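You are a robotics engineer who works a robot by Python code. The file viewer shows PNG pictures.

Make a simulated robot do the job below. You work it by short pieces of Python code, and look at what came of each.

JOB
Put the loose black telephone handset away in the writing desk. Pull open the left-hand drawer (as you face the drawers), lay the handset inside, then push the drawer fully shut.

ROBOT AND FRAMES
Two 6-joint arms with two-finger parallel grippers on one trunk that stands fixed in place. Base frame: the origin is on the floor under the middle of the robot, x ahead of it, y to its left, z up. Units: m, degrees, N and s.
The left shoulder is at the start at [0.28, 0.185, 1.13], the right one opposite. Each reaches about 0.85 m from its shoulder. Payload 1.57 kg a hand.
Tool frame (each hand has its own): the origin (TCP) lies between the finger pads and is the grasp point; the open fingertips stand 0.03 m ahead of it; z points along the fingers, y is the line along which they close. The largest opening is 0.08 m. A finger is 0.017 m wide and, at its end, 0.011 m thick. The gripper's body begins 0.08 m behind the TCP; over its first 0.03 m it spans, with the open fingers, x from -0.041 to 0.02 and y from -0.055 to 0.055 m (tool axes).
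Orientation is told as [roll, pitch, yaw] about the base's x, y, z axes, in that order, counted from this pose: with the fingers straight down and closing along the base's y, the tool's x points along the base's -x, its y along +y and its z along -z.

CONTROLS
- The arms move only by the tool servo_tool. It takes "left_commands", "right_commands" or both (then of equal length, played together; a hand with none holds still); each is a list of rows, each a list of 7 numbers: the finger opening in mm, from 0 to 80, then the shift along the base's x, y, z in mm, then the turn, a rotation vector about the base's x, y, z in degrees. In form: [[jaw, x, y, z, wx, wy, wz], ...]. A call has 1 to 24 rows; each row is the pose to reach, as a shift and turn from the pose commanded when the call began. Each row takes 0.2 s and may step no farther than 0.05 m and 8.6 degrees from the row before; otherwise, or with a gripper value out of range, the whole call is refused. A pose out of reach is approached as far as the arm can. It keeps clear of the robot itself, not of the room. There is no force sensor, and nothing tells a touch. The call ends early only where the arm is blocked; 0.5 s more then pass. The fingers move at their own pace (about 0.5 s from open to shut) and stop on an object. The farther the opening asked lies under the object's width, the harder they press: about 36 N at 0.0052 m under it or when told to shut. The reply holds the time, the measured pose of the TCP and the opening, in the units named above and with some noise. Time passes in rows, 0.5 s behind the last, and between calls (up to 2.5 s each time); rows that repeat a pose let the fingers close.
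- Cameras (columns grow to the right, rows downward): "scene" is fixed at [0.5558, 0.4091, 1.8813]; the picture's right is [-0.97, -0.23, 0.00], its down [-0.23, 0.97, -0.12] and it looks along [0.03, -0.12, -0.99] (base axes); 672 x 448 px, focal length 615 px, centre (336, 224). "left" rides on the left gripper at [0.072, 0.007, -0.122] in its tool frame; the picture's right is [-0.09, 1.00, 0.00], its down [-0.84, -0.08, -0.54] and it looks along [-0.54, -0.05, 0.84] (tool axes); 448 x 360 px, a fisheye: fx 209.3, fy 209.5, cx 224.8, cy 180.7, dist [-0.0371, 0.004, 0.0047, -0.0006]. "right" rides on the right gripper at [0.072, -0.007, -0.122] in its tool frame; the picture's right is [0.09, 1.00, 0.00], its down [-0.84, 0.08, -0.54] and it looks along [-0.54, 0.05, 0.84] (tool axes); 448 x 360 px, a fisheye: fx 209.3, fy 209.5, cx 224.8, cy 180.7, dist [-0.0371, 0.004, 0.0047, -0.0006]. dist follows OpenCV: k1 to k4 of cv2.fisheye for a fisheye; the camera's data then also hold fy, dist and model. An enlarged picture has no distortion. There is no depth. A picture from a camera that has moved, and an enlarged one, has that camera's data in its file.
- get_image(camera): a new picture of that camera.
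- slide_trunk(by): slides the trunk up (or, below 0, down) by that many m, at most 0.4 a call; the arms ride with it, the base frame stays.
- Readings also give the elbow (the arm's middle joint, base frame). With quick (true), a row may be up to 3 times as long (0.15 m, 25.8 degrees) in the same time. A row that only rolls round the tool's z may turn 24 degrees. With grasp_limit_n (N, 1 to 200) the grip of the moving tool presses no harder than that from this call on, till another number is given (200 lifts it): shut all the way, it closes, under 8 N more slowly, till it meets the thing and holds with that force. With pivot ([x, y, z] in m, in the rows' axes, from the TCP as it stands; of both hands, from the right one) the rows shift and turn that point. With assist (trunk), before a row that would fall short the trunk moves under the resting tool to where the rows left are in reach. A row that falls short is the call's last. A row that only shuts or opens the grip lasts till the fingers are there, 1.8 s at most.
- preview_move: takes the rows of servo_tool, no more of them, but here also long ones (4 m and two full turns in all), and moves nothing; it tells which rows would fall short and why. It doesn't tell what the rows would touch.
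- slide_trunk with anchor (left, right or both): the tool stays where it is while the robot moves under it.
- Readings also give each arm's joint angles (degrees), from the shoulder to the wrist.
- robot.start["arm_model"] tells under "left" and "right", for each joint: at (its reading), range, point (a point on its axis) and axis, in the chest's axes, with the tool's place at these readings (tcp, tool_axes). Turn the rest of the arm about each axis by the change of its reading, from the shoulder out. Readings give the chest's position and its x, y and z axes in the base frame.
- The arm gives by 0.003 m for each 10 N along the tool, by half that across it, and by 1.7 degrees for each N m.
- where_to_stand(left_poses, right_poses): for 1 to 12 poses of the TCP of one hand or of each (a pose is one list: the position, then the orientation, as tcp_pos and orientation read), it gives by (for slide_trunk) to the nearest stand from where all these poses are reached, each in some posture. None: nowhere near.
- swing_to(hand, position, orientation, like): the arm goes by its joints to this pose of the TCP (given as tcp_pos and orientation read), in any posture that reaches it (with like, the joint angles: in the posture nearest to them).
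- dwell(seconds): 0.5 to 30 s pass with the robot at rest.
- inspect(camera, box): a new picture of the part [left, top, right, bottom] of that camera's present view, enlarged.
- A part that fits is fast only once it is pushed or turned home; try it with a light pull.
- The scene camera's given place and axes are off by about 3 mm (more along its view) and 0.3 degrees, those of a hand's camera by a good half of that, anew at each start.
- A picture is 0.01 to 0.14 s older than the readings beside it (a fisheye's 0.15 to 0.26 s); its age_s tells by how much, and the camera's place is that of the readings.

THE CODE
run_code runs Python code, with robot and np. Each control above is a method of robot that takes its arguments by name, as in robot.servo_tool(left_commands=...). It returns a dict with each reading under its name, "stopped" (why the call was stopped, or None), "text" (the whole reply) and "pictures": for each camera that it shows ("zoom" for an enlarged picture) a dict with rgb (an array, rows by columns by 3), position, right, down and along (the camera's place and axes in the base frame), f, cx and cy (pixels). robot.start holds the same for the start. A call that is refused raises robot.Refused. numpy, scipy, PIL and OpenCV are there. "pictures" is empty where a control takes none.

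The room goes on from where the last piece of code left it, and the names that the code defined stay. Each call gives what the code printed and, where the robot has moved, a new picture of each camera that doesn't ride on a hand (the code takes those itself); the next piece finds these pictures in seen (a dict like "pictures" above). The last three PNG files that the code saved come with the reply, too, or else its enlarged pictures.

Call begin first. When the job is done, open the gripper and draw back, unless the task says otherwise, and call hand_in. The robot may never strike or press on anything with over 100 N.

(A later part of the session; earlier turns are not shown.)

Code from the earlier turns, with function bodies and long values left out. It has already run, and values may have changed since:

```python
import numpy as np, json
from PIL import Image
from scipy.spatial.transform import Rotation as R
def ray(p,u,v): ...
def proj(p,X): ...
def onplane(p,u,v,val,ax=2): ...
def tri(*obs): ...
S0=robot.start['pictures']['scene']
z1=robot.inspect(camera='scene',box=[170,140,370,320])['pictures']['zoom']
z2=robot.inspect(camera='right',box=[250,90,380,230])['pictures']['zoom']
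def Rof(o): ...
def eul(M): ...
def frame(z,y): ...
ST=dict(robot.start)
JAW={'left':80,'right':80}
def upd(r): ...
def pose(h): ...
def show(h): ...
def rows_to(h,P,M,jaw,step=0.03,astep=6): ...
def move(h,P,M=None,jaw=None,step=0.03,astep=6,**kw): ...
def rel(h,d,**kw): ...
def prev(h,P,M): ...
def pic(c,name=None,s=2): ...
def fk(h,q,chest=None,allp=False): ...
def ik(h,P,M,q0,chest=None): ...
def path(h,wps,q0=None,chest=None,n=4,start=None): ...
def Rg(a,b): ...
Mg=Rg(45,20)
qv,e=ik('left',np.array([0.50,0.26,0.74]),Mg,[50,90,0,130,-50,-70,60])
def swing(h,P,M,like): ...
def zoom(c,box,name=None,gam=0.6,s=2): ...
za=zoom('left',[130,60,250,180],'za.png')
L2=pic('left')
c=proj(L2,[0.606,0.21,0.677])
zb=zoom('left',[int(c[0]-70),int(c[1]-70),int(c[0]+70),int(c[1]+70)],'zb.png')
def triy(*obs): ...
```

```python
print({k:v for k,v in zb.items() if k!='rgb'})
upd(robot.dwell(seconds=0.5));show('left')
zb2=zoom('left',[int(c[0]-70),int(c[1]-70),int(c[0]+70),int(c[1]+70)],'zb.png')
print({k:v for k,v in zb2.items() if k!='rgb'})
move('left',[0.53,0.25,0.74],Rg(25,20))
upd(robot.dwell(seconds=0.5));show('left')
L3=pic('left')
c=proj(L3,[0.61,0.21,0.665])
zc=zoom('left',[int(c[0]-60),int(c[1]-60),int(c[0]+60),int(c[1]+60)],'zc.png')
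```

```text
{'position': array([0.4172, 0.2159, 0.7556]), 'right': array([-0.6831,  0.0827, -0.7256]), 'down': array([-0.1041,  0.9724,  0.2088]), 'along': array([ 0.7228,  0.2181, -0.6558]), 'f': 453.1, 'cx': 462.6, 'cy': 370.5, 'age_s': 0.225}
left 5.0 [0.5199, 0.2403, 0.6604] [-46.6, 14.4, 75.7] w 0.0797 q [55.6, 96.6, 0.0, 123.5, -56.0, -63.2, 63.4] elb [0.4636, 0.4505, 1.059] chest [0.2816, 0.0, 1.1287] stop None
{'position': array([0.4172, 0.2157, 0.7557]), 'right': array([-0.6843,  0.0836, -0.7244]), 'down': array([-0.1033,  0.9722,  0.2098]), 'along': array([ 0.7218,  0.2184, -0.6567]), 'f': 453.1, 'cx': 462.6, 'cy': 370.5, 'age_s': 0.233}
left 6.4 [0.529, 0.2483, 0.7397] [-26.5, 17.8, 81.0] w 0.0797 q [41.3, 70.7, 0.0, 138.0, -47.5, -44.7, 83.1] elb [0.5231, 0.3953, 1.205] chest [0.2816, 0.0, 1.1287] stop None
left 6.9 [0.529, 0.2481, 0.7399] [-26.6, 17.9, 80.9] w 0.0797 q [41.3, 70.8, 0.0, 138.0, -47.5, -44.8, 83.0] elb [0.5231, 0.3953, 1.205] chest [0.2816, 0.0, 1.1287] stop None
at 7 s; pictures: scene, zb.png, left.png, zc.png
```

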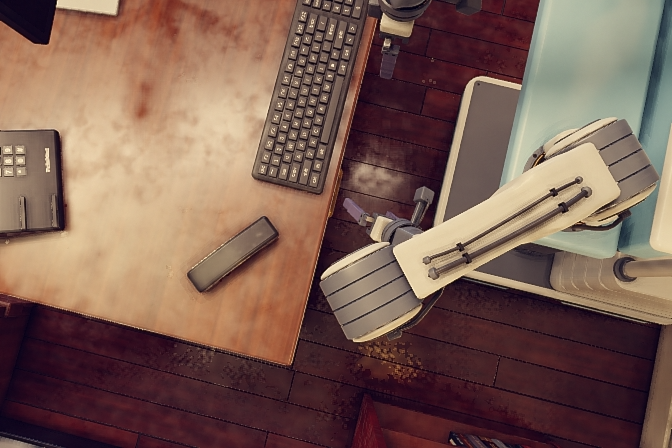

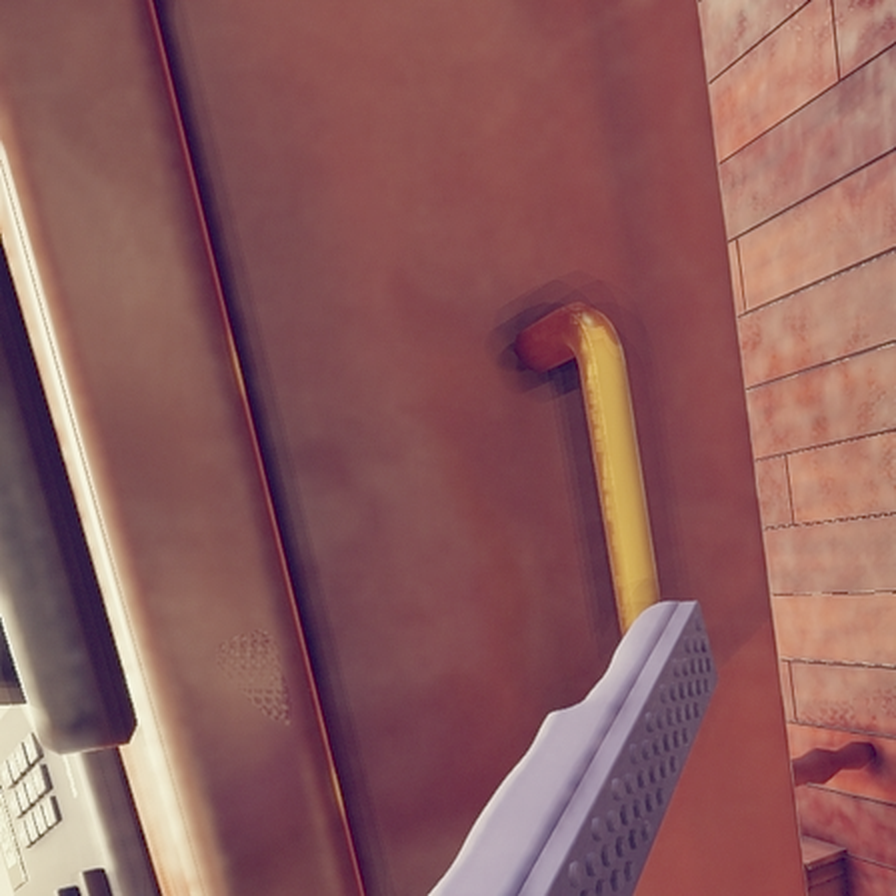

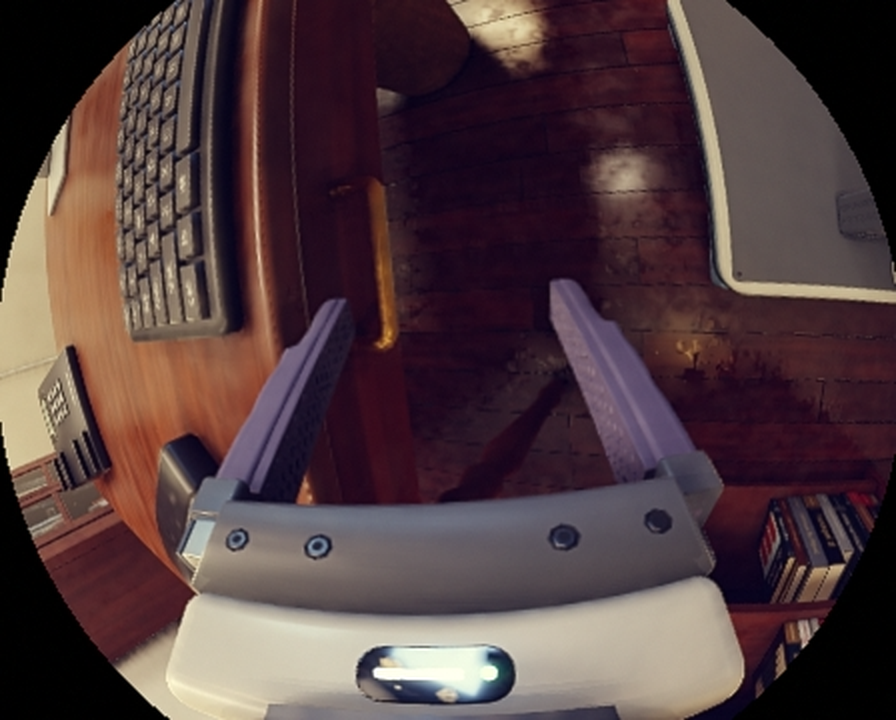

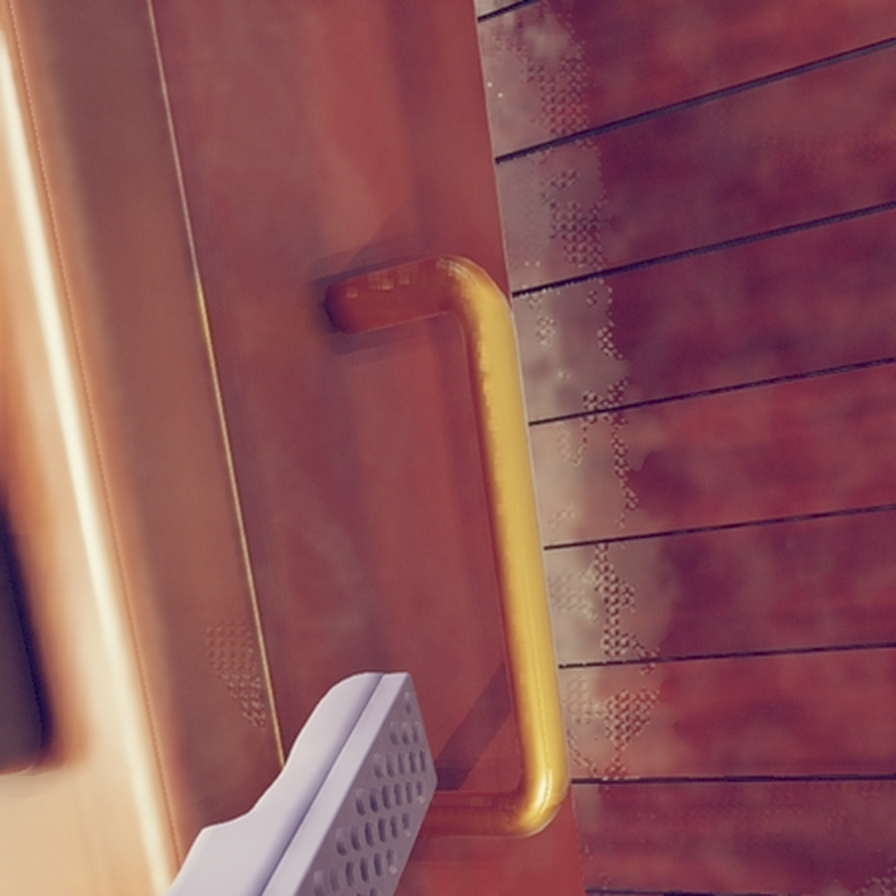

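```python
print('bar',triy((za,595/2,500/2),(zb2,624/2,500/2),(zc,514/2,500/2),(z2,118,145)))
print('bar',triy((za,595/2,500/2),(zb2,624/2,500/2),(zc,514/2,500/2)))
print('foot R',tri((za,468/2,303/2),(zb2,531/2,350/2),(zc,340/2,308/2)))
print('corner R',tri((za,560/2,272/2),(zb2,593/2,328/2),(zc,475/2,292/2),(z2,72,144)))
print('corner L',tri((za,615/2,748/2),(zc,540/2,808/2),(z2,164,151)))
print('bottom edge',triy((za,680/2,450/2),(zb2,755/2,450/2),(zc,533/2,450/2)))
print('top lower edge',triy((za,290/2,450/2),(zb2,257/2,450/2),(zc,230/2,450/2)))
print('top upper edge',triy((za,168/2,450/2),(zb2,67/2,450/2),(zc,80/2,450/2)))
print('diam',50/2/zc['f']*((np.array([0.61,0.21,0.662])-zc['position'])@zc['along']))
```

```text
bar (array([0.6096, 0.6636]), [0.0017, 0.0008, 0.0011, 0.0002], [0.208, 0.202, 0.206, 0.212])
bar (array([0.6087, 0.6643]), [0.0017, 0.001, 0.0008], [0.208, 0.202, 0.206])
foot R (array([0.6426, 0.1652, 0.666 ]), [0.0036, 0.0017, 0.0022])
corner R (array([0.6128, 0.1665, 0.6635]), [0.0037, 0.0011, 0.0031, 0.0003])
corner L (array([0.6117, 0.2615, 0.664 ]), [0.0018, 0.0034, 0.0022])
bottom edge (array([0.6429, 0.6074]), [0.0025, 0.0016, 0.001], [0.192, 0.188, 0.191])
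top lower edge (array([0.6118, 0.7275]), [0.0022, 0.0011, 0.0011], [0.2, 0.192, 0.2])
top upper edge (array([0.612 , 0.7505]), [0.0003, 0.0001, 0.0001], [0.2, 0.192, 0.201])
diam 0.009449357608522816
at 7 s; pictures: none, as the robot has not moved
```

```python
def settle(h,t=0.5):
    upd(robot.dwell(seconds=t));show(h)
def goto(h,P,M,**kw):
    move(h,P,M,**kw)
    upd(robot.dwell(seconds=0.5))
    p,m=pose(h)
    e=np.linalg.norm(p-P);ea=np.degrees(R.from_matrix(m@M.T).magnitude())
    print(' err',(p-P).round(4),round(ea,2))
BAR=np.array([0.610,0.213,0.664])
Mg=Rg(50,20)
G=BAR-Mg[:,2]*0.015
goto('left',G-Mg[:,2]*0.07,Mg,jaw=24)
goto('left',G-Mg[:,2]*0.035,Mg,jaw=24)
L4=pic('left')
c=proj(L4,BAR);print(c)
zd=zoom('left',[int(c[0]-70),int(c[1]-70),int(c[0]+70),int(c[1]+70)],'zd.png')
for y in (0.165,0.213,0.261): print(2*proj(zd,[0.610,y,0.664]))
```

```text
left 8.5 [0.5488, 0.2441, 0.7158] [-51.7, 12.8, 74.4] w 0.0239 q [51.7, 89.0, 0.0, 130.0, -56.4, -69.0, 65.0] elb [0.4842, 0.4435, 1.1002] chest [0.2816, 0.0, 1.1287] stop None
 err [-0.0001  0.0019  0.0005] 0.11
left 9.8 [0.5749, 0.2295, 0.6939] [-51.7, 12.9, 74.4] w 0.0239 q [42.5, 91.9, 0.0, 125.2, -50.9, -72.4, 70.3] elb [0.5221, 0.4064, 1.0836] chest [0.2815, 0.0, 1.1287] stop None
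 err [ 0.0011 -0.0007 -0.0006] 0.11
[226.551  144.8831]
[421.6475 171.7975]
[448.9249 494.463 ]
[473.2542 782.2539]
at 10 s; pictures: scene, left.png, zd.png
```

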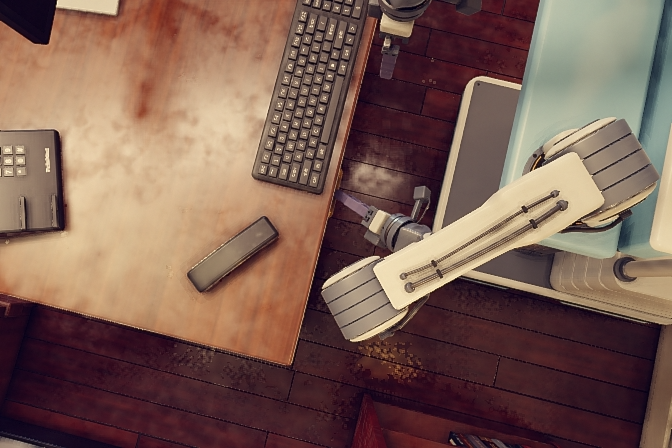

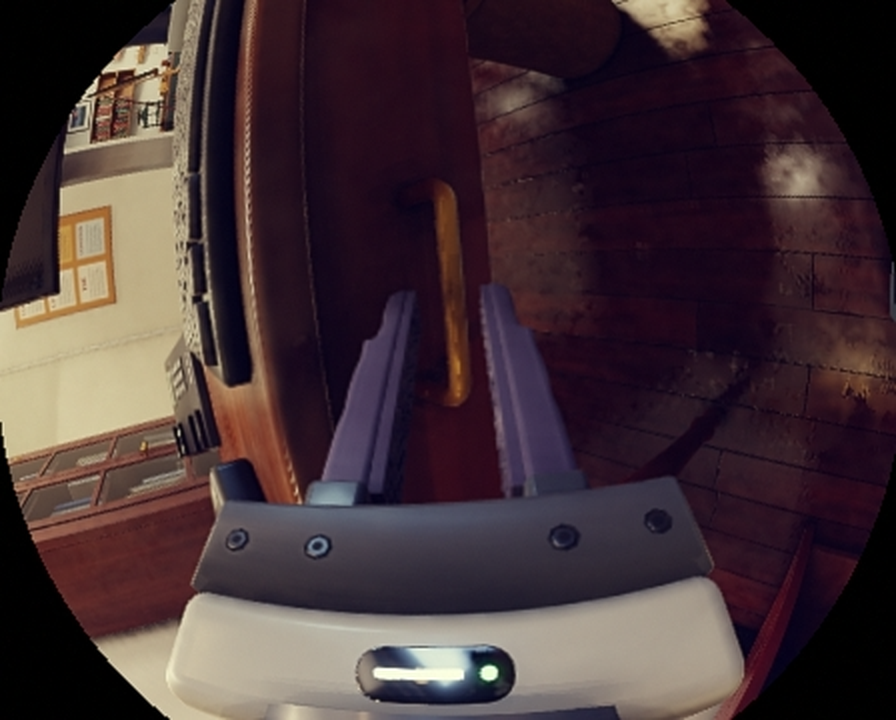

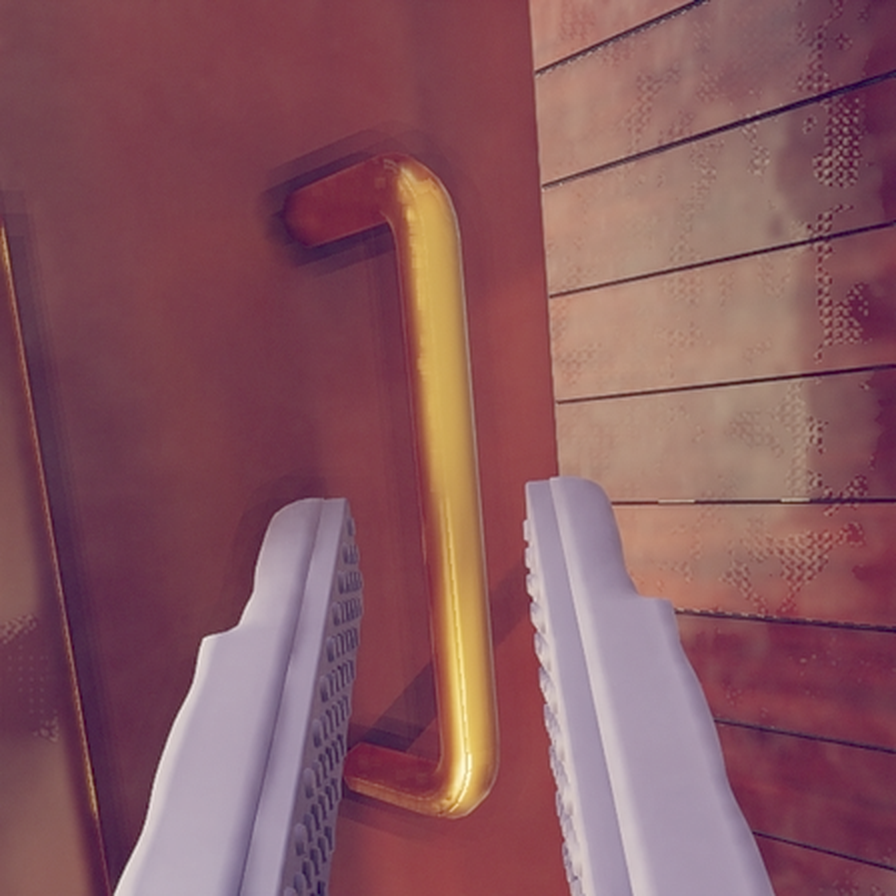

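```python
def grip(h,jaw,n=4,**kw):
    JAW[h]=jaw
    r=upd(robot.servo_tool(**{h+'_commands':[[jaw,0,0,0,0,0,0]]*n},**kw));show(h);return r
goto('left',G,Mg,step=0.01)
c=proj(pic('left'),BAR)
ze=zoom('left',[int(c[0]-70),int(c[1]-70),int(c[0]+70),int(c[1]+70)],'ze.png')
grip('left',0,grasp_limit_n=35)
settle('left')
zf=zoom('left',[int(c[0]-70),int(c[1]-70),int(c[0]+70),int(c[1]+70)],'zf.png')
```

```text
left 11.5 [0.5986, 0.2199, 0.6736] [-51.7, 12.8, 74.4] w 0.0239 q [35.4, 94.1, 0.0, 119.7, -46.7, -73.4, 75.7] elb [0.5447, 0.3733, 1.0703] chest [0.2816, 0.0, 1.1287] stop None
 err [-0.0006  0.0018  0.0004] 0.11
left 13.1 [0.5976, 0.2181, 0.6737] [-51.5, 12.6, 74.7] w 0.0098 q [35.0, 94.1, 0.0, 119.9, -46.0, -73.6, 75.7] elb [0.5427, 0.37, 1.0728] chest [0.2816, 0.0001, 1.1287] stop None
left 13.6 [0.5976, 0.2181, 0.6737] [-51.5, 12.6, 74.7] w 0.0098 q [35.0, 94.1, 0.0, 119.9, -46.0, -73.6, 75.7] elb [0.5427, 0.37, 1.0728] chest [0.2816, 0.0001, 1.1287] stop None
at 14 s; pictures: scene, left.png, ze.png, zf.png
```

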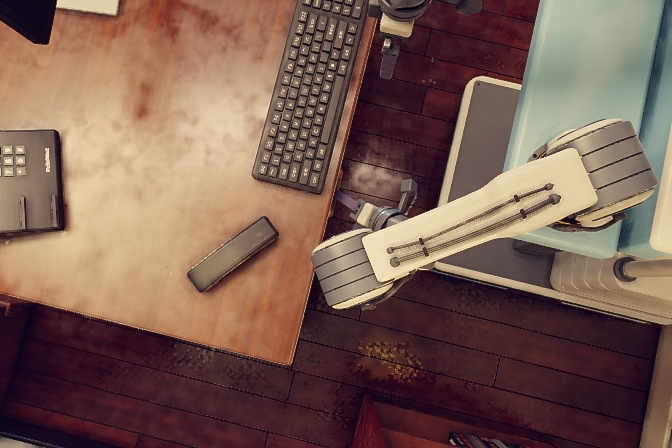

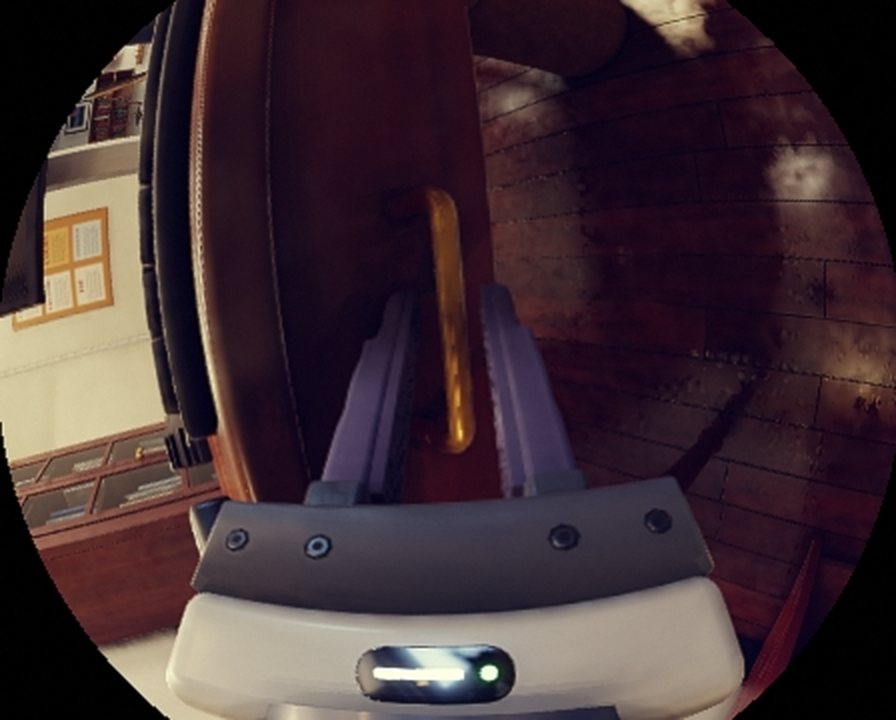

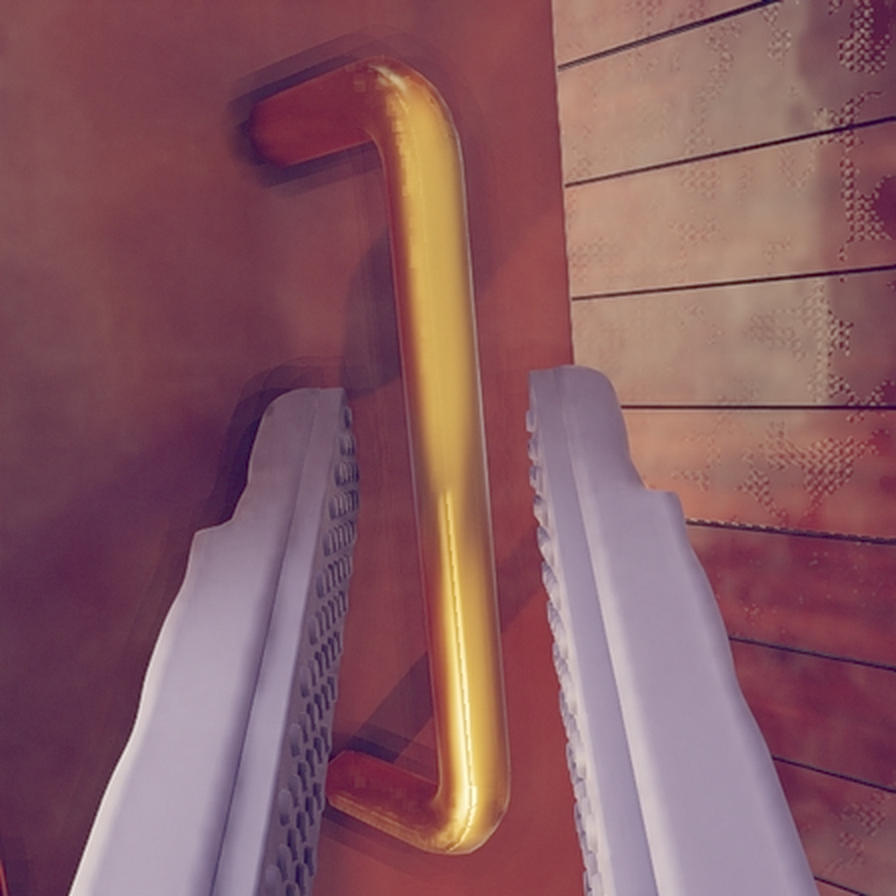

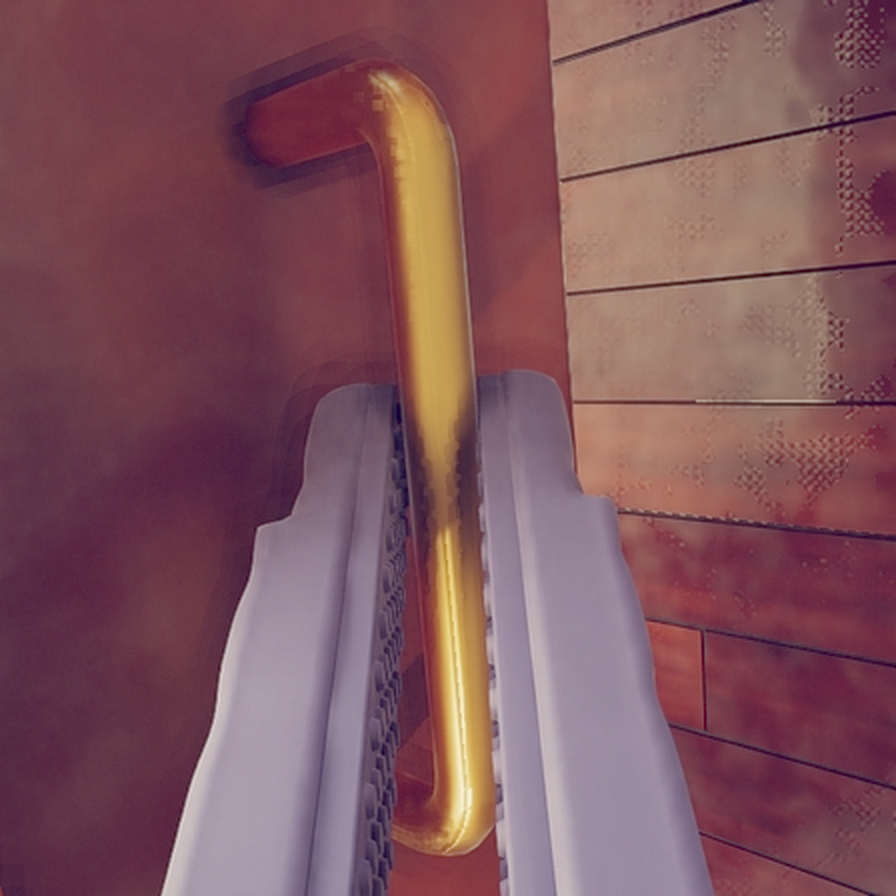

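```python
def shift(h,d,n,jaw=None,w=(0,0,0),**kw):
    if jaw is None: jaw=JAW[h]
    JAW[h]=jaw
    rows=[[float(x) for x in [jaw,*(np.array(d)*1000*(i+1)/n),*(np.array(w)*(i+1)/n)]] for i in range(n)]
    p0=pose(h)[0]
    r=upd(robot.servo_tool(**{h+'_commands':rows},**kw))
    if r['stopped']: print('STOPPED',r['text'])
    upd(robot.dwell(seconds=0.5));show(h);print(' moved',pose(h)[0]-p0)
P_closed=pose('left')[0]
shift('left',[-0.010,0,0],4)
shift('left',[-0.020,0,0],5)
pic('left');pic('right');
```

```text
left 15.4 [0.5915, 0.2195, 0.6738] [-51.8, 12.6, 74.7] w 0.0098 q [36.4, 94.8, 0.0, 120.5, -46.7, -74.2, 74.1] elb [0.5422, 0.3792, 1.0653] chest [0.2818, -0.0001, 1.1286] stop None
 moved [-0.0061  0.0014  0.0001]
left 17.4 [0.5706, 0.2179, 0.6723] [-51.9, 12.6, 74.7] w 0.0098 q [40.6, 96.4, 0.0, 122.2, -49.0, -74.6, 69.8] elb [0.5229, 0.3937, 1.0583] chest [0.2818, 0.0, 1.1286] stop None
 moved [-0.0209 -0.0016 -0.0015]
at 17 s; pictures: scene, left.png, right.png
```

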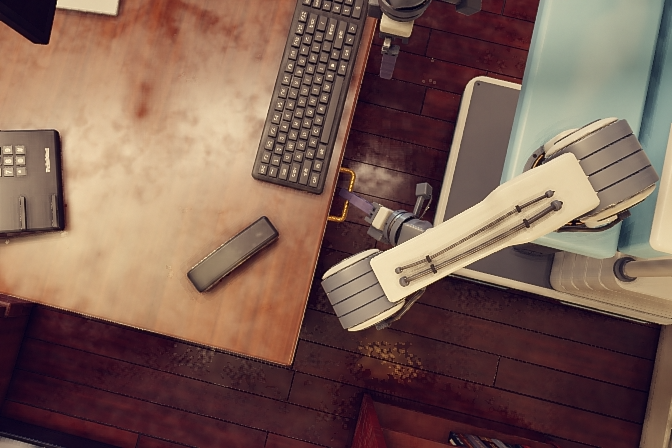

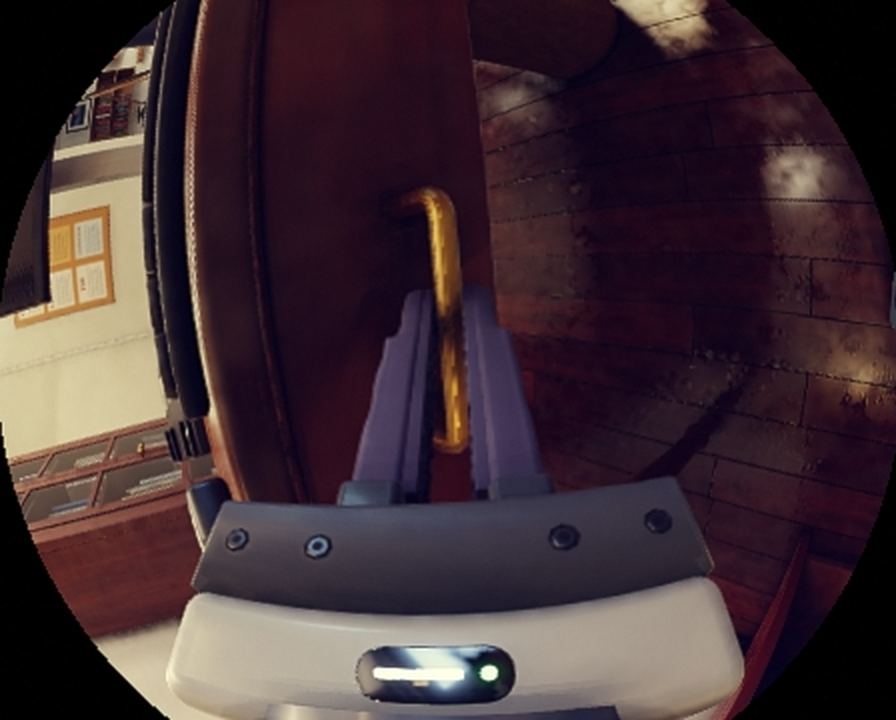

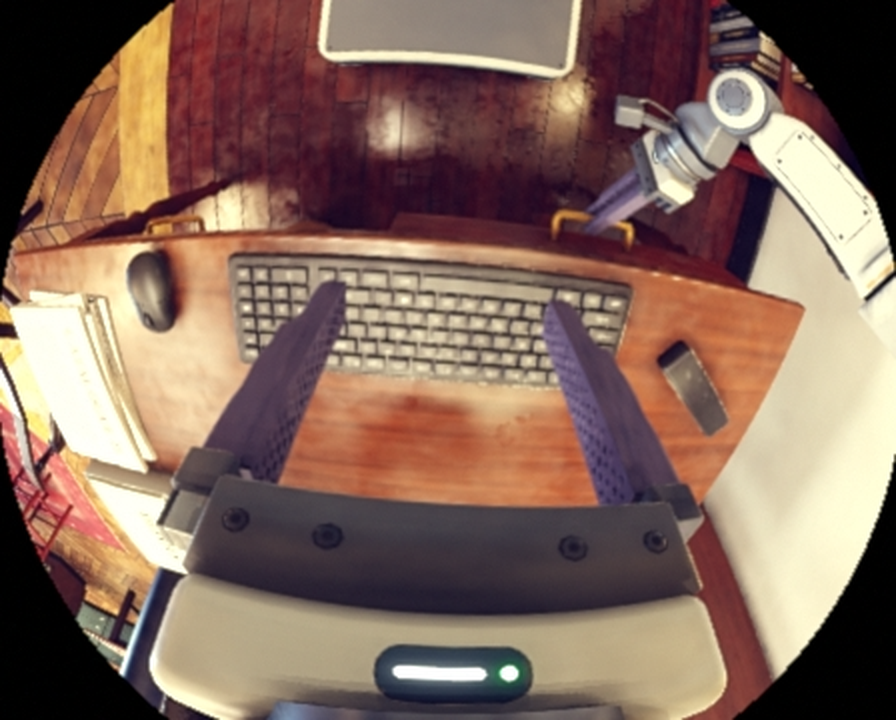

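```python
shift('left',[-0.05,0,0],8)
shift('left',[-0.05,0,0],8)
pic('left');pic('right');
print(robot.preview_move(left_commands=[[0,-10*(i+1),0,0,0,0,0] for i in range(10)])['text'])
```

```text
left 19.8 [0.521, 0.2191, 0.6713] [-52.0, 12.7, 74.6] w 0.0098 q [54.6, 99.9, 0.0, 125.4, -56.2, -71.2, 58.2] elb [0.4661, 0.4445, 1.04] chest [0.2817, -0.0001, 1.1286] stop None
 moved [-0.0496  0.0012 -0.001 ]
left 22.3 [0.4695, 0.2195, 0.6736] [-52.0, 12.7, 74.6] w 0.0098 q [75.6, 102.5, 0.0, 127.2, -65.2, -59.8, 45.8] elb [0.3577, 0.4881, 1.0249] chest [0.2818, 0.0001, 1.1286] stop None
 moved [-0.0515  0.0004  0.0023]
left hand would fall short: row 8, 9, 10 (row 8: joint 1 at its end (1 is at the shoulder); short by 0.008 m and 0.0 degrees; the last pose is in reach with the trunk moved by 0.15 m; with assist the robot looks for a place from which the rows are in reach)
at 22 s; pictures: scene, left.png, right.png
```

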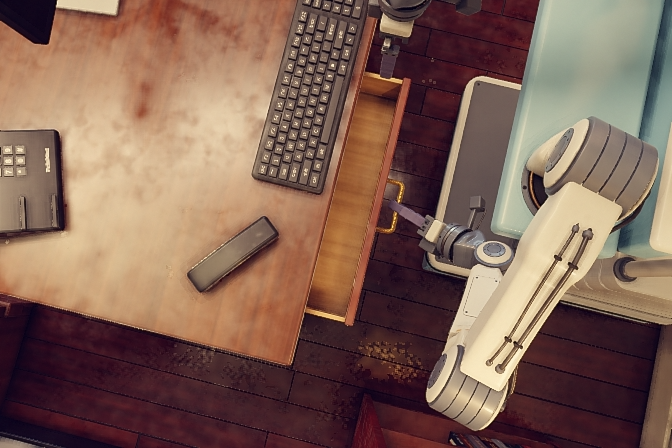

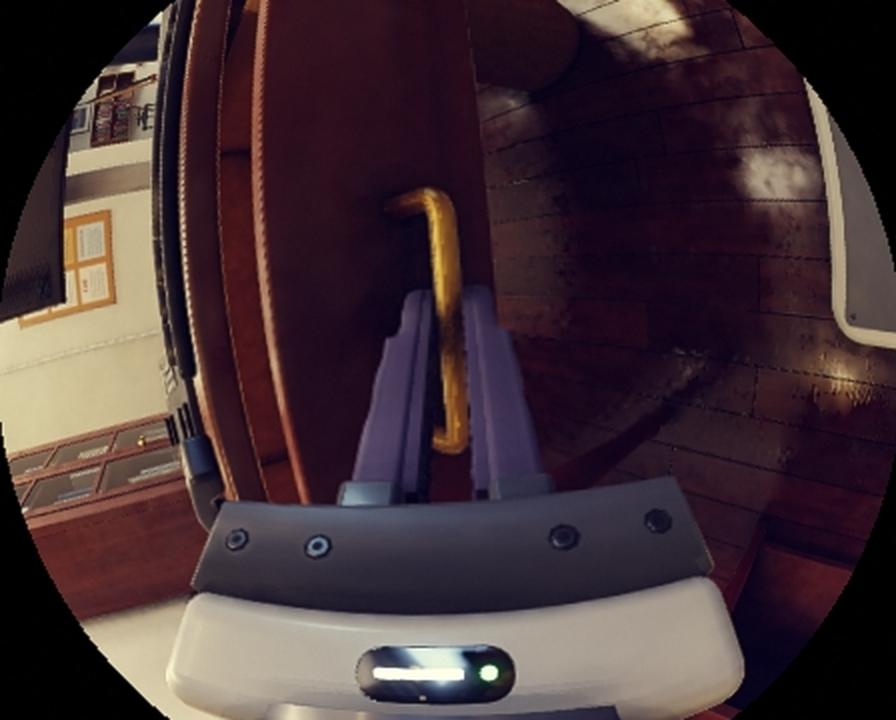

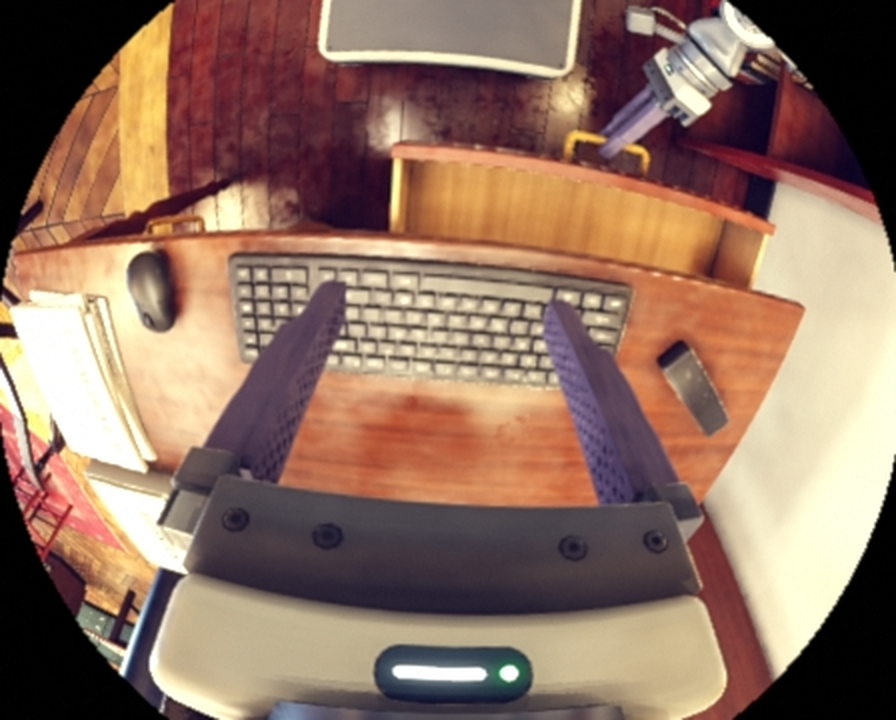

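```python
for i in range(3):
    piv=[float(x) for x in pose('left')[1][:,2]*0.015]
    b0=pose('left')[0]+np.array(piv)
    shift('left',[-0.024,0,0],6,w=(0,3.3,0),pivot=piv)
    b1=pose('left')[0]+pose('left')[1][:,2]*0.015
    print('bar',b1,b1-b0)
    if b1[0]-b0[0]>-0.019: break
pic('left');pic('right');
```

```text
left 24.6 [0.4461, 0.2193, 0.674] [-48.8, 13.6, 75.5] w 0.0098 q [83.9, 101.7, 0.0, 129.4, -65.2, -52.8, 40.9] elb [0.3146, 0.4972, 1.03] chest [0.2817, 0.0, 1.1286] stop None
 moved [-0.0234 -0.0002  0.0004]
bar [0.4564 0.2142 0.6644] [-0.0239 -0.0002 -0.0002]
left 26.8 [0.4233, 0.2181, 0.6739] [-45.7, 14.4, 76.0] w 0.0098 q [91.6, 100.4, 0.0, 131.2, -64.4, -45.5, 35.9] elb [0.2683, 0.5017, 1.0373] chest [0.2817, 0.0, 1.1287] stop None
 moved [-0.0228 -0.0012 -0.0001]
bar [0.4331 0.213  0.6638] [-0.0234 -0.0012 -0.0006]
left 28.8 [0.3996, 0.2192, 0.6741] [-42.6, 15.2, 77.0] w 0.0098 q [99.6, 99.0, 0.0, 132.8, -62.3, -38.5, 29.8] elb [0.227, 0.4984, 1.0445] chest [0.2817, 0.0, 1.1286] stop None
 moved [-0.0237  0.0011  0.0002]
bar [0.4088 0.2141 0.6634] [-0.0242  0.0011 -0.0003]
at 29 s; pictures: scene, left.png, right.png
```

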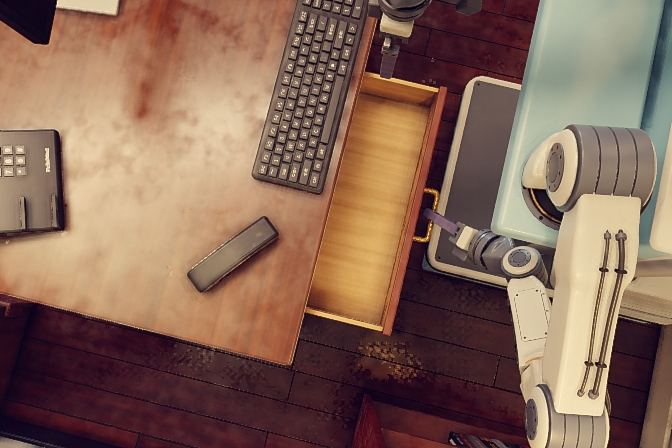

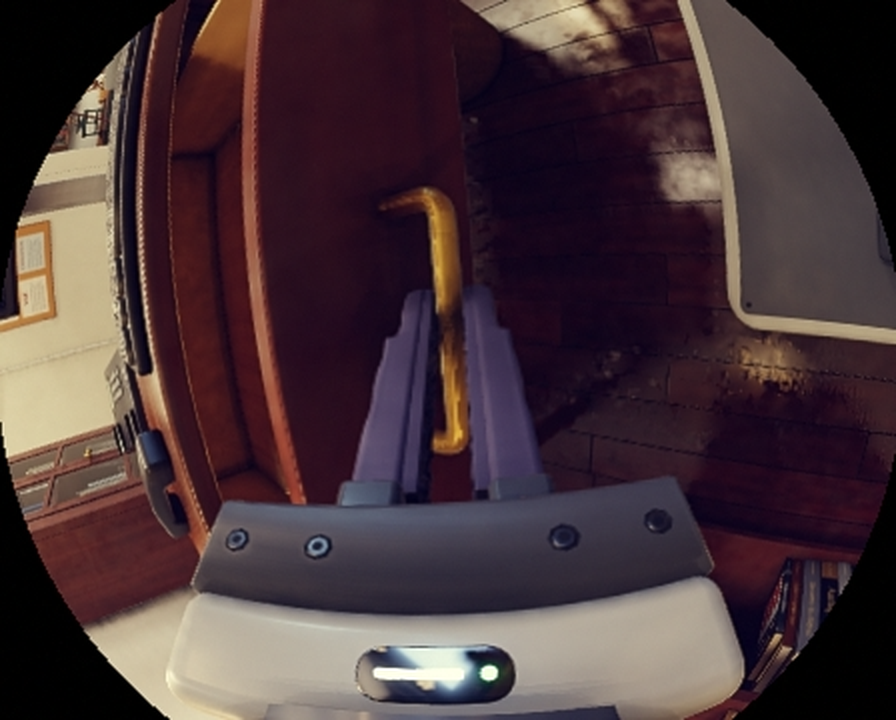

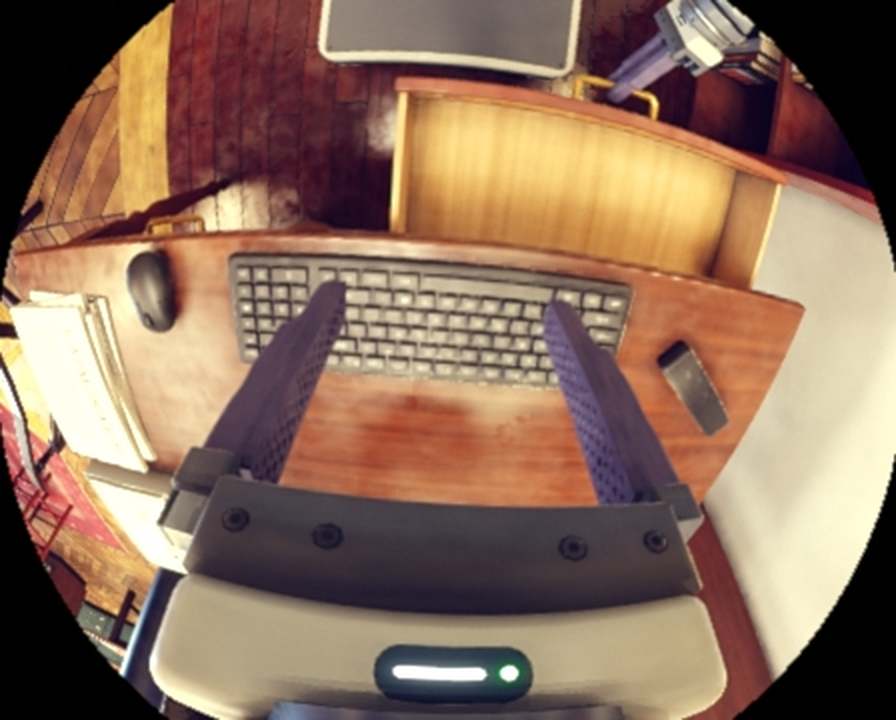

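```python
P_open,M_open=pose('left');q_open=list(ST['left_joint angles'])
grip('left',21,n=3)
zt=pose('left')[1][:,2]
shift('left',-zt*0.035,5)
zoom('left',[150,100,300,250],'z.png')
# handset
print('ends', tri((z1,322,190),(z2,247,268)), tri((z1,359,237),(z2,206,296)))
for nm,(u,v) in dict(a=(322,189),b=(360,237),c=(167,381),d=(127,336)).items(): print(nm,onplane(z1,u,v,0.775))
```

```text
left 29.8 [0.3989, 0.2181, 0.6758] [-41.9, 14.9, 76.6] w 0.0204 q [99.1, 98.8, 0.0, 133.2, -61.0, -38.4, 28.5] elb [0.2277, 0.5016, 1.0406] chest [0.2815, 0.0, 1.1287] stop None
left 31.7 [0.3772, 0.2305, 0.7] [-41.9, 14.8, 76.5] w 0.0204 q [107.7, 92.8, 0.0, 136.7, -65.4, -31.4, 27.3] elb [0.1804, 0.4953, 1.077] chest [0.2816, 0.0, 1.1287] stop None
 moved [-0.0217  0.0124  0.0242]
ends (array([0.6961, 0.3045, 0.7804]), [0.0209, 0.0209]) (array([0.7019, 0.3109, 0.7557]), [0.0205, 0.0205])
a [0.7168 0.2952 0.775 ]
b [0.6813 0.3228 0.775 ]
c [0.7905 0.456  0.775 ]
d [0.8269 0.4316 0.775 ]
at 32 s; pictures: scene, z.png
```

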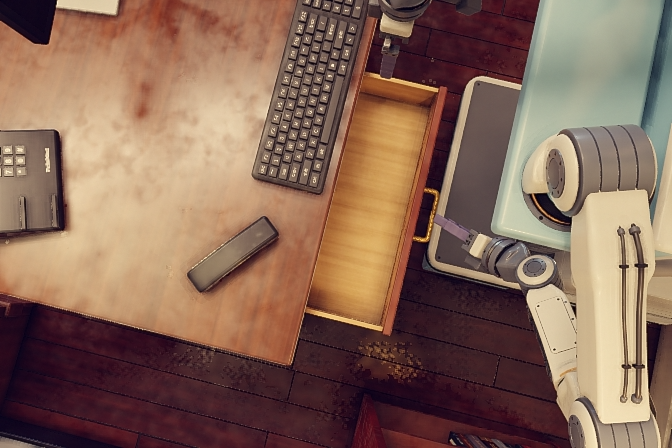

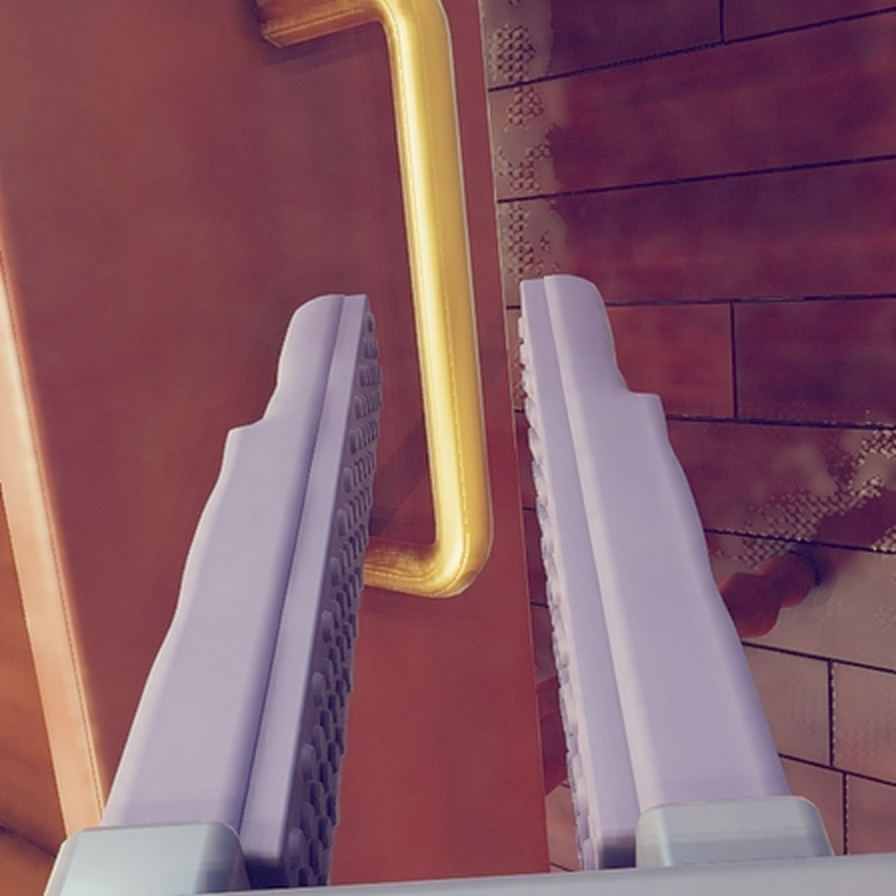

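```python
def jpath(h,qa,qb,n=8):
    for s in np.linspace(0,1,n+1):
        P,M,pts=fk(h,np.array(qa)+(np.array(qb)-np.array(qa))*s,allp=True);print('tcp',P.round(3),'tip',(P+M[:,2]*.03).round(3),'elb',pts[3].round(2),'wr',pts[5].round(2))
Mh=Rof([0,0,51])
q1,e=ik('left',np.array([0.45,0.40,0.90]),Mh,[50,30,0,130,0,20,0]);print(q1,e)
q2,e=ik('left',np.array([0.74,0.36,0.90]),Mh,[22,55,0,80,0,45,29]);print(q2,e)
jpath('left',ST['left_joint angles'],q1);print();jpath('left',q1,q2,4)
for dz in (0,-0.15):
    print(dz)
    path('left',[([0.754,0.376,0.78],Mh),([0.754,0.376,0.86],Mh),([0.535,0.28,0.86],Rof([0,0,90])),([0.535,0.28,0.65],Rof([0,0,90]))],q0=q2,chest=np.array([0.2816,0,1.1287+dz]),start=(np.array([0.74,0.36,0.90]),Mh),n=2)
```

```text
[ 51.9314  27.3811   0.     141.5978  -0.012   11.0163  -0.917 ] 1.983963853366496e-12
[20.9046 48.7014  0.     89.5933  0.0013 41.6999 30.0978] 2.494016375008654e-13
tcp [0.379 0.23  0.699] tip [0.397 0.22  0.678] elb [0.18 0.5  1.08] wr [0.24 0.31 0.86]
tcp [0.351 0.266 0.698] tip [0.364 0.256 0.673] elb [0.22 0.51 1.12] wr [0.25 0.34 0.88]
tcp [0.334 0.306 0.708] tip [0.343 0.296 0.681] elb [0.26 0.51 1.17] wr [0.27 0.38 0.91]
tcp [0.33  0.344 0.727] tip [0.335 0.336 0.699] elb [0.3  0.5  1.22] wr [0.29 0.4  0.94]
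tcp [0.338 0.377 0.755] tip [0.34  0.371 0.726] elb [0.33 0.48 1.26] wr [0.32 0.42 0.98]
tcp [0.356 0.4   0.788] tip [0.356 0.397 0.758] elb [0.36 0.45 1.3 ] wr [0.36 0.43 1.01]
tcp [0.383 0.413 0.824] tip [0.382 0.411 0.794] elb [0.38 0.42 1.34] wr [0.39 0.43 1.05]
tcp [0.415 0.413 0.862] tip [0.414 0.412 0.832] elb [0.4  0.37 1.38] wr [0.42 0.42 1.09]
tcp [0.45 0.4  0.9 ] tip [0.45 0.4  0.87] elb [0.39 0.33 1.4 ] wr [0.45 0.4  1.13]

tcp [0.45 0.4  0.9 ] tip [0.45 0.4  0.87] elb [0.39 0.33 1.4 ] wr [0.45 0.4  1.13]
tcp [0.521 0.418 0.896] tip [0.521 0.418 0.866] elb [0.43 0.33 1.39] wr [0.52 0.42 1.12]
tcp [0.597 0.417 0.895] tip [0.597 0.417 0.865] elb [0.47 0.32 1.37] wr [0.6  0.42 1.12]
tcp [0.671 0.398 0.897] tip [0.671 0.398 0.867] elb [0.5  0.31 1.34] wr [0.67 0.4  1.12]
tcp [0.74 0.36 0.9 ] tip [0.74 0.36 0.87] elb [0.53 0.28 1.32] wr [0.74 0.36 1.13]
0
[0.747 0.368 0.84 ] [21 57  0 85  0 37 30] err 0.0 elb [0.56 0.29 1.28] wr [0.75 0.37 1.07]
[0.754 0.376 0.78 ] [22 67  0 79  0 34 29] err 0.0 elb [0.57 0.3  1.23] wr [0.75 0.38 1.01]
[0.754 0.376 0.82 ] [22 61  0 82  0 37 29] err 0.0 elb [0.56 0.3  1.26] wr [0.75 0.38 1.05]
[0.754 0.376 0.86 ] [22 56  0 83  0 41 29] err 0.0 elb [0.55 0.29 1.28] wr [0.75 0.38 1.09]
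[0.6445 0.328  0.86  ] [ 22  43   0 115   0  21  49] err 0.0 elb [0.52 0.28 1.34] wr [0.64 0.33 1.09]
[0.535 0.28  0.86 ] [ 21  36   0 141   0   3  69] err 0.0 elb [0.49 0.26 1.37] wr [0.53 0.28 1.09]
[0.535 0.28  0.755] [ 21  58   0 134   0 -12  69] err 0.0 elb [0.56 0.29 1.27] wr [0.53 0.28 0.98]
[0.535 0.28  0.65 ] [ 21  78   0 120   0 -18  69] err 0.0 elb [0.59 0.3  1.16] wr [0.53 0.28 0.88]
-0.15
[0.747 0.368 0.84 ] [21 41  0 84  0 55 30] err 0.0 elb [0.51 0.27 1.2 ] wr [0.75 0.37 1.07]
[0.754 0.376 0.78 ] [22 48  0 84  0 48 29] err 0.0 elb [0.53 0.29 1.17] wr [0.75 0.38 1.01]
[0.754 0.376 0.82 ] [22 44  0 82  0 53 29] err 0.0 elb [0.52 0.28 1.19] wr [0.75 0.38 1.05]
[0.754 0.376 0.86 ] [22 41  0 80  0 59 29] err 0.0 elb [0.51 0.28 1.2 ] wr [0.75 0.38 1.09]
[0.6445 0.328  0.86  ] [ 22  23   0 113   0  45  49] err 0.0 elb [0.43 0.24 1.27] wr [0.64 0.33 1.09]
[0.535 0.28  0.86 ] [ 21   6   0 138   0  36  69] err 0.0 elb [0.35 0.21 1.3 ] wr [0.53 0.28 1.09]
[0.535 0.28  0.755] [ 21  26   0 142   0  12  69] err 0.0 elb [0.45 0.25 1.26] wr [0.53 0.28 0.98]
[0.535 0.28  0.65 ] [ 21  49   0 138   0  -7  69] err 0.0 elb [0.53 0.28 1.17] wr [0.53 0.28 0.88]
at 32 s; pictures: none, as the robot has not moved
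```

```python
upd(robot.slide_trunk(by=0.07));show('left');show('right')
q1,e=ik('left',np.array([0.47,0.40,0.97]),Mh,q1);print(q1,e)
swing('left',[0.47,0.40,0.97],Mh,q1)
goto('left',np.array([0.745,0.365,0.87]),Mh,jaw=75,grasp_limit_n=25)
L5=pic('left')
c=proj(L5,[0.754,0.376,0.78]);print(c)
zh=zoom('left',[int(c[0]-90),int(c[1]-90),int(c[0]+90),int(c[1]+90)],'zh.png',gam=0.8)
```

```text
left 33.1 [0.3777, 0.2304, 0.7686] [-41.9, 14.9, 76.7] w 0.0204 q [107.7, 93.0, 0.0, 136.5, -65.4, -31.3, 27.4] elb [0.1834, 0.4934, 1.147] chest [0.2802, -0.0008, 1.2001] stop None
right 33.1 [0.5654, 0.033, 1.096] [0.0, -0.1, 0.0] w 0.08 q [-37.4, 16.9, 0.0, 118.7, 0.0, 44.4, 37.4] elb [0.3813, -0.108, 1.5033] chest [0.2802, -0.0008, 1.2001] stop None
[ 48.6708  28.6681   0.     138.631   -0.0086  12.6961   2.3403] 8.954566789511032e-14
left 36.2 [0.4711, 0.4009, 0.9701] [0.1, 0.1, 50.8] w 0.0204 q [48.4, 28.5, 0.0, 138.7, -0.5, 12.8, 3.0] elb [0.4044, 0.3247, 1.4715] chest [0.2802, -0.0009, 1.2] stop None
left 38.7 [0.7441, 0.3657, 0.8699] [0.1, 0.0, 51.3] w 0.0748 q [21.1, 62.7, 0.0, 84.2, -0.2, 33.0, 30.4] elb [0.5684, 0.2953, 1.3205] chest [0.2803, -0.0008, 1.2] stop None
 err [-0.0008  0.0006 -0.0003] 0.32
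[225.2024 142.4426]
at 39 s; pictures: scene, left.png, zh.png
```

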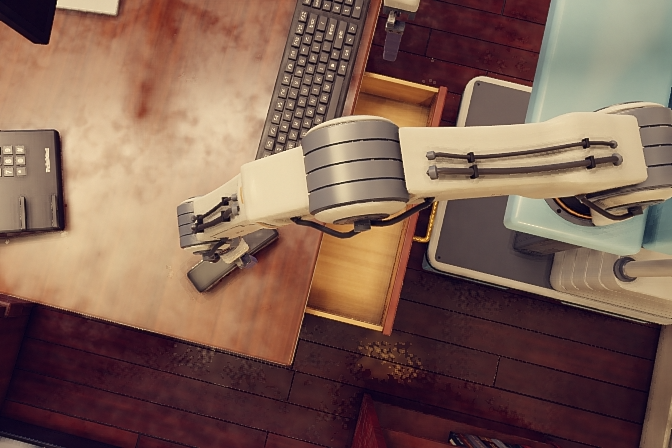

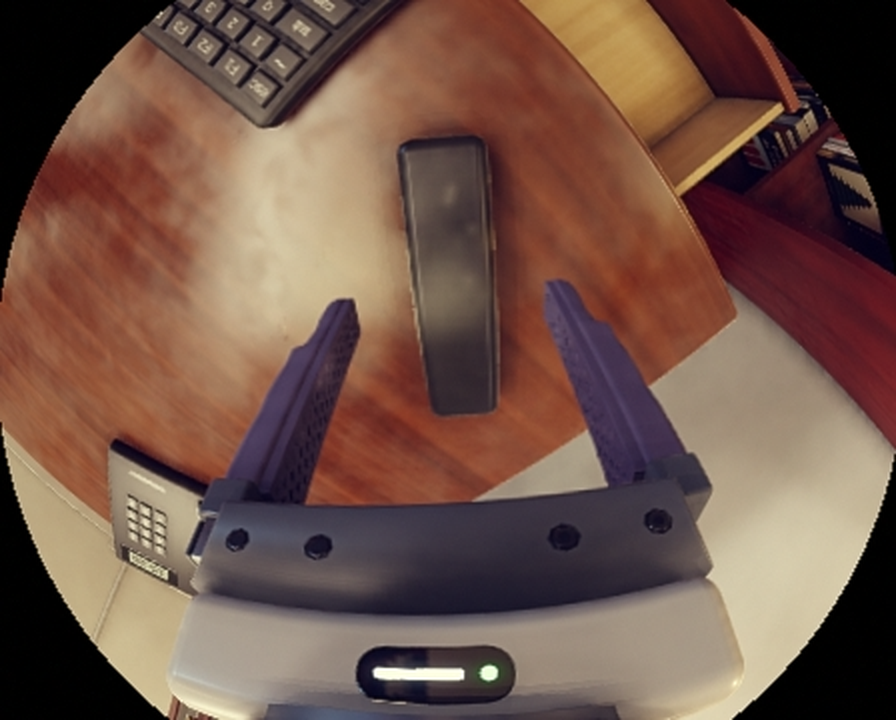

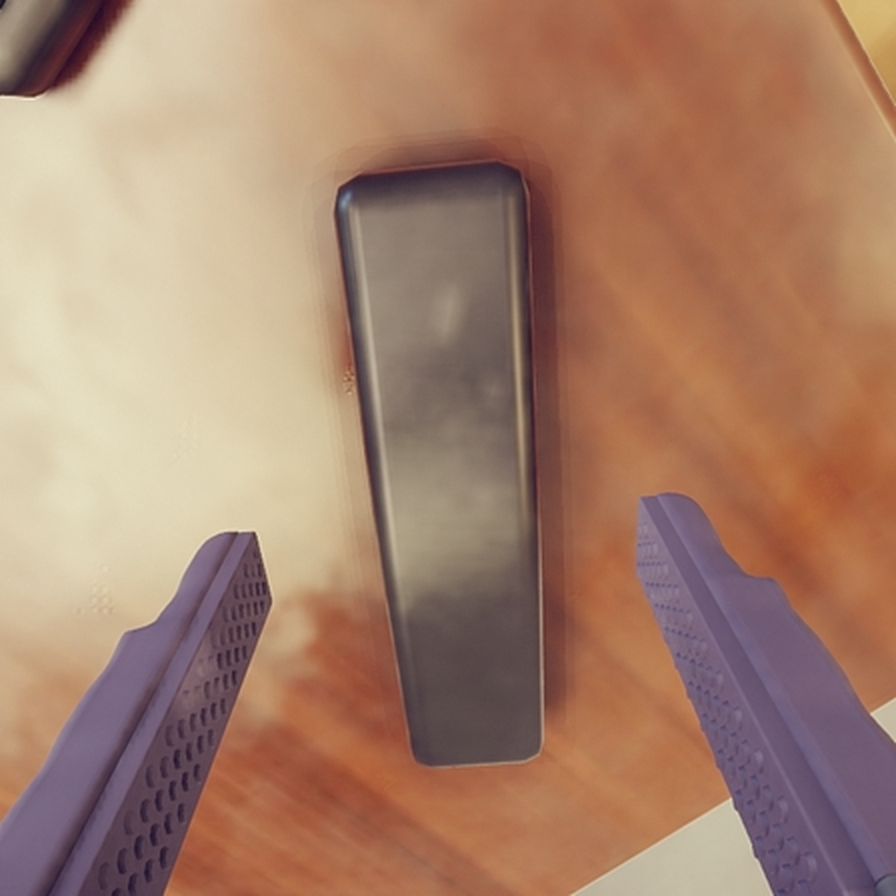

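```python
for nm,(u,v),(a,b) in (('a',(338,188),(322,189)),('b',(526,172),(360,237)),('c',(542,760),(167,381)),('d',(414,764),(127,336))):
    print(nm,onplane(zh,u/2,v/2,0.775),tri((zh,u/2,v/2),(z1,a,b)))
print('desk corner',tri((L5,368.5,159),(S0,292,365)))
print('kb corner',tri((L5,135,63.5),(S0,252,177)))
R2=pic('right')
zs=zoom('scene',[290,220,440,350],'zs.png',gam=0.8,s=1)
zl=zoom('left',[290,0,410,120],'zl.png',gam=0.8)
zr=zoom('right',[290,40,400,150],'zr.png',gam=0.8)
```

```text
a [0.7194 0.3036 0.775 ] (array([0.7042, 0.307 , 0.8793]), [0.0028, 0.0028])
b [0.6862 0.3313 0.775 ] (array([0.6832, 0.327 , 0.7885]), [0.0047, 0.0047])
c [0.7965 0.4665 0.775 ] (array([0.7878, 0.455 , 0.7915]), [0.0008, 0.0008])
d [0.8294 0.4372 0.775 ] (array([0.8242, 0.4317, 0.7841]), [0.0006, 0.0006])
desk corner (array([0.6098, 0.5454, 0.7538]), [0.0055, 0.0055])
kb corner (array([0.7682, 0.2251, 0.7267]), [0.0035, 0.0035])
at 39 s; pictures: zs.png, zl.png, zr.png
```

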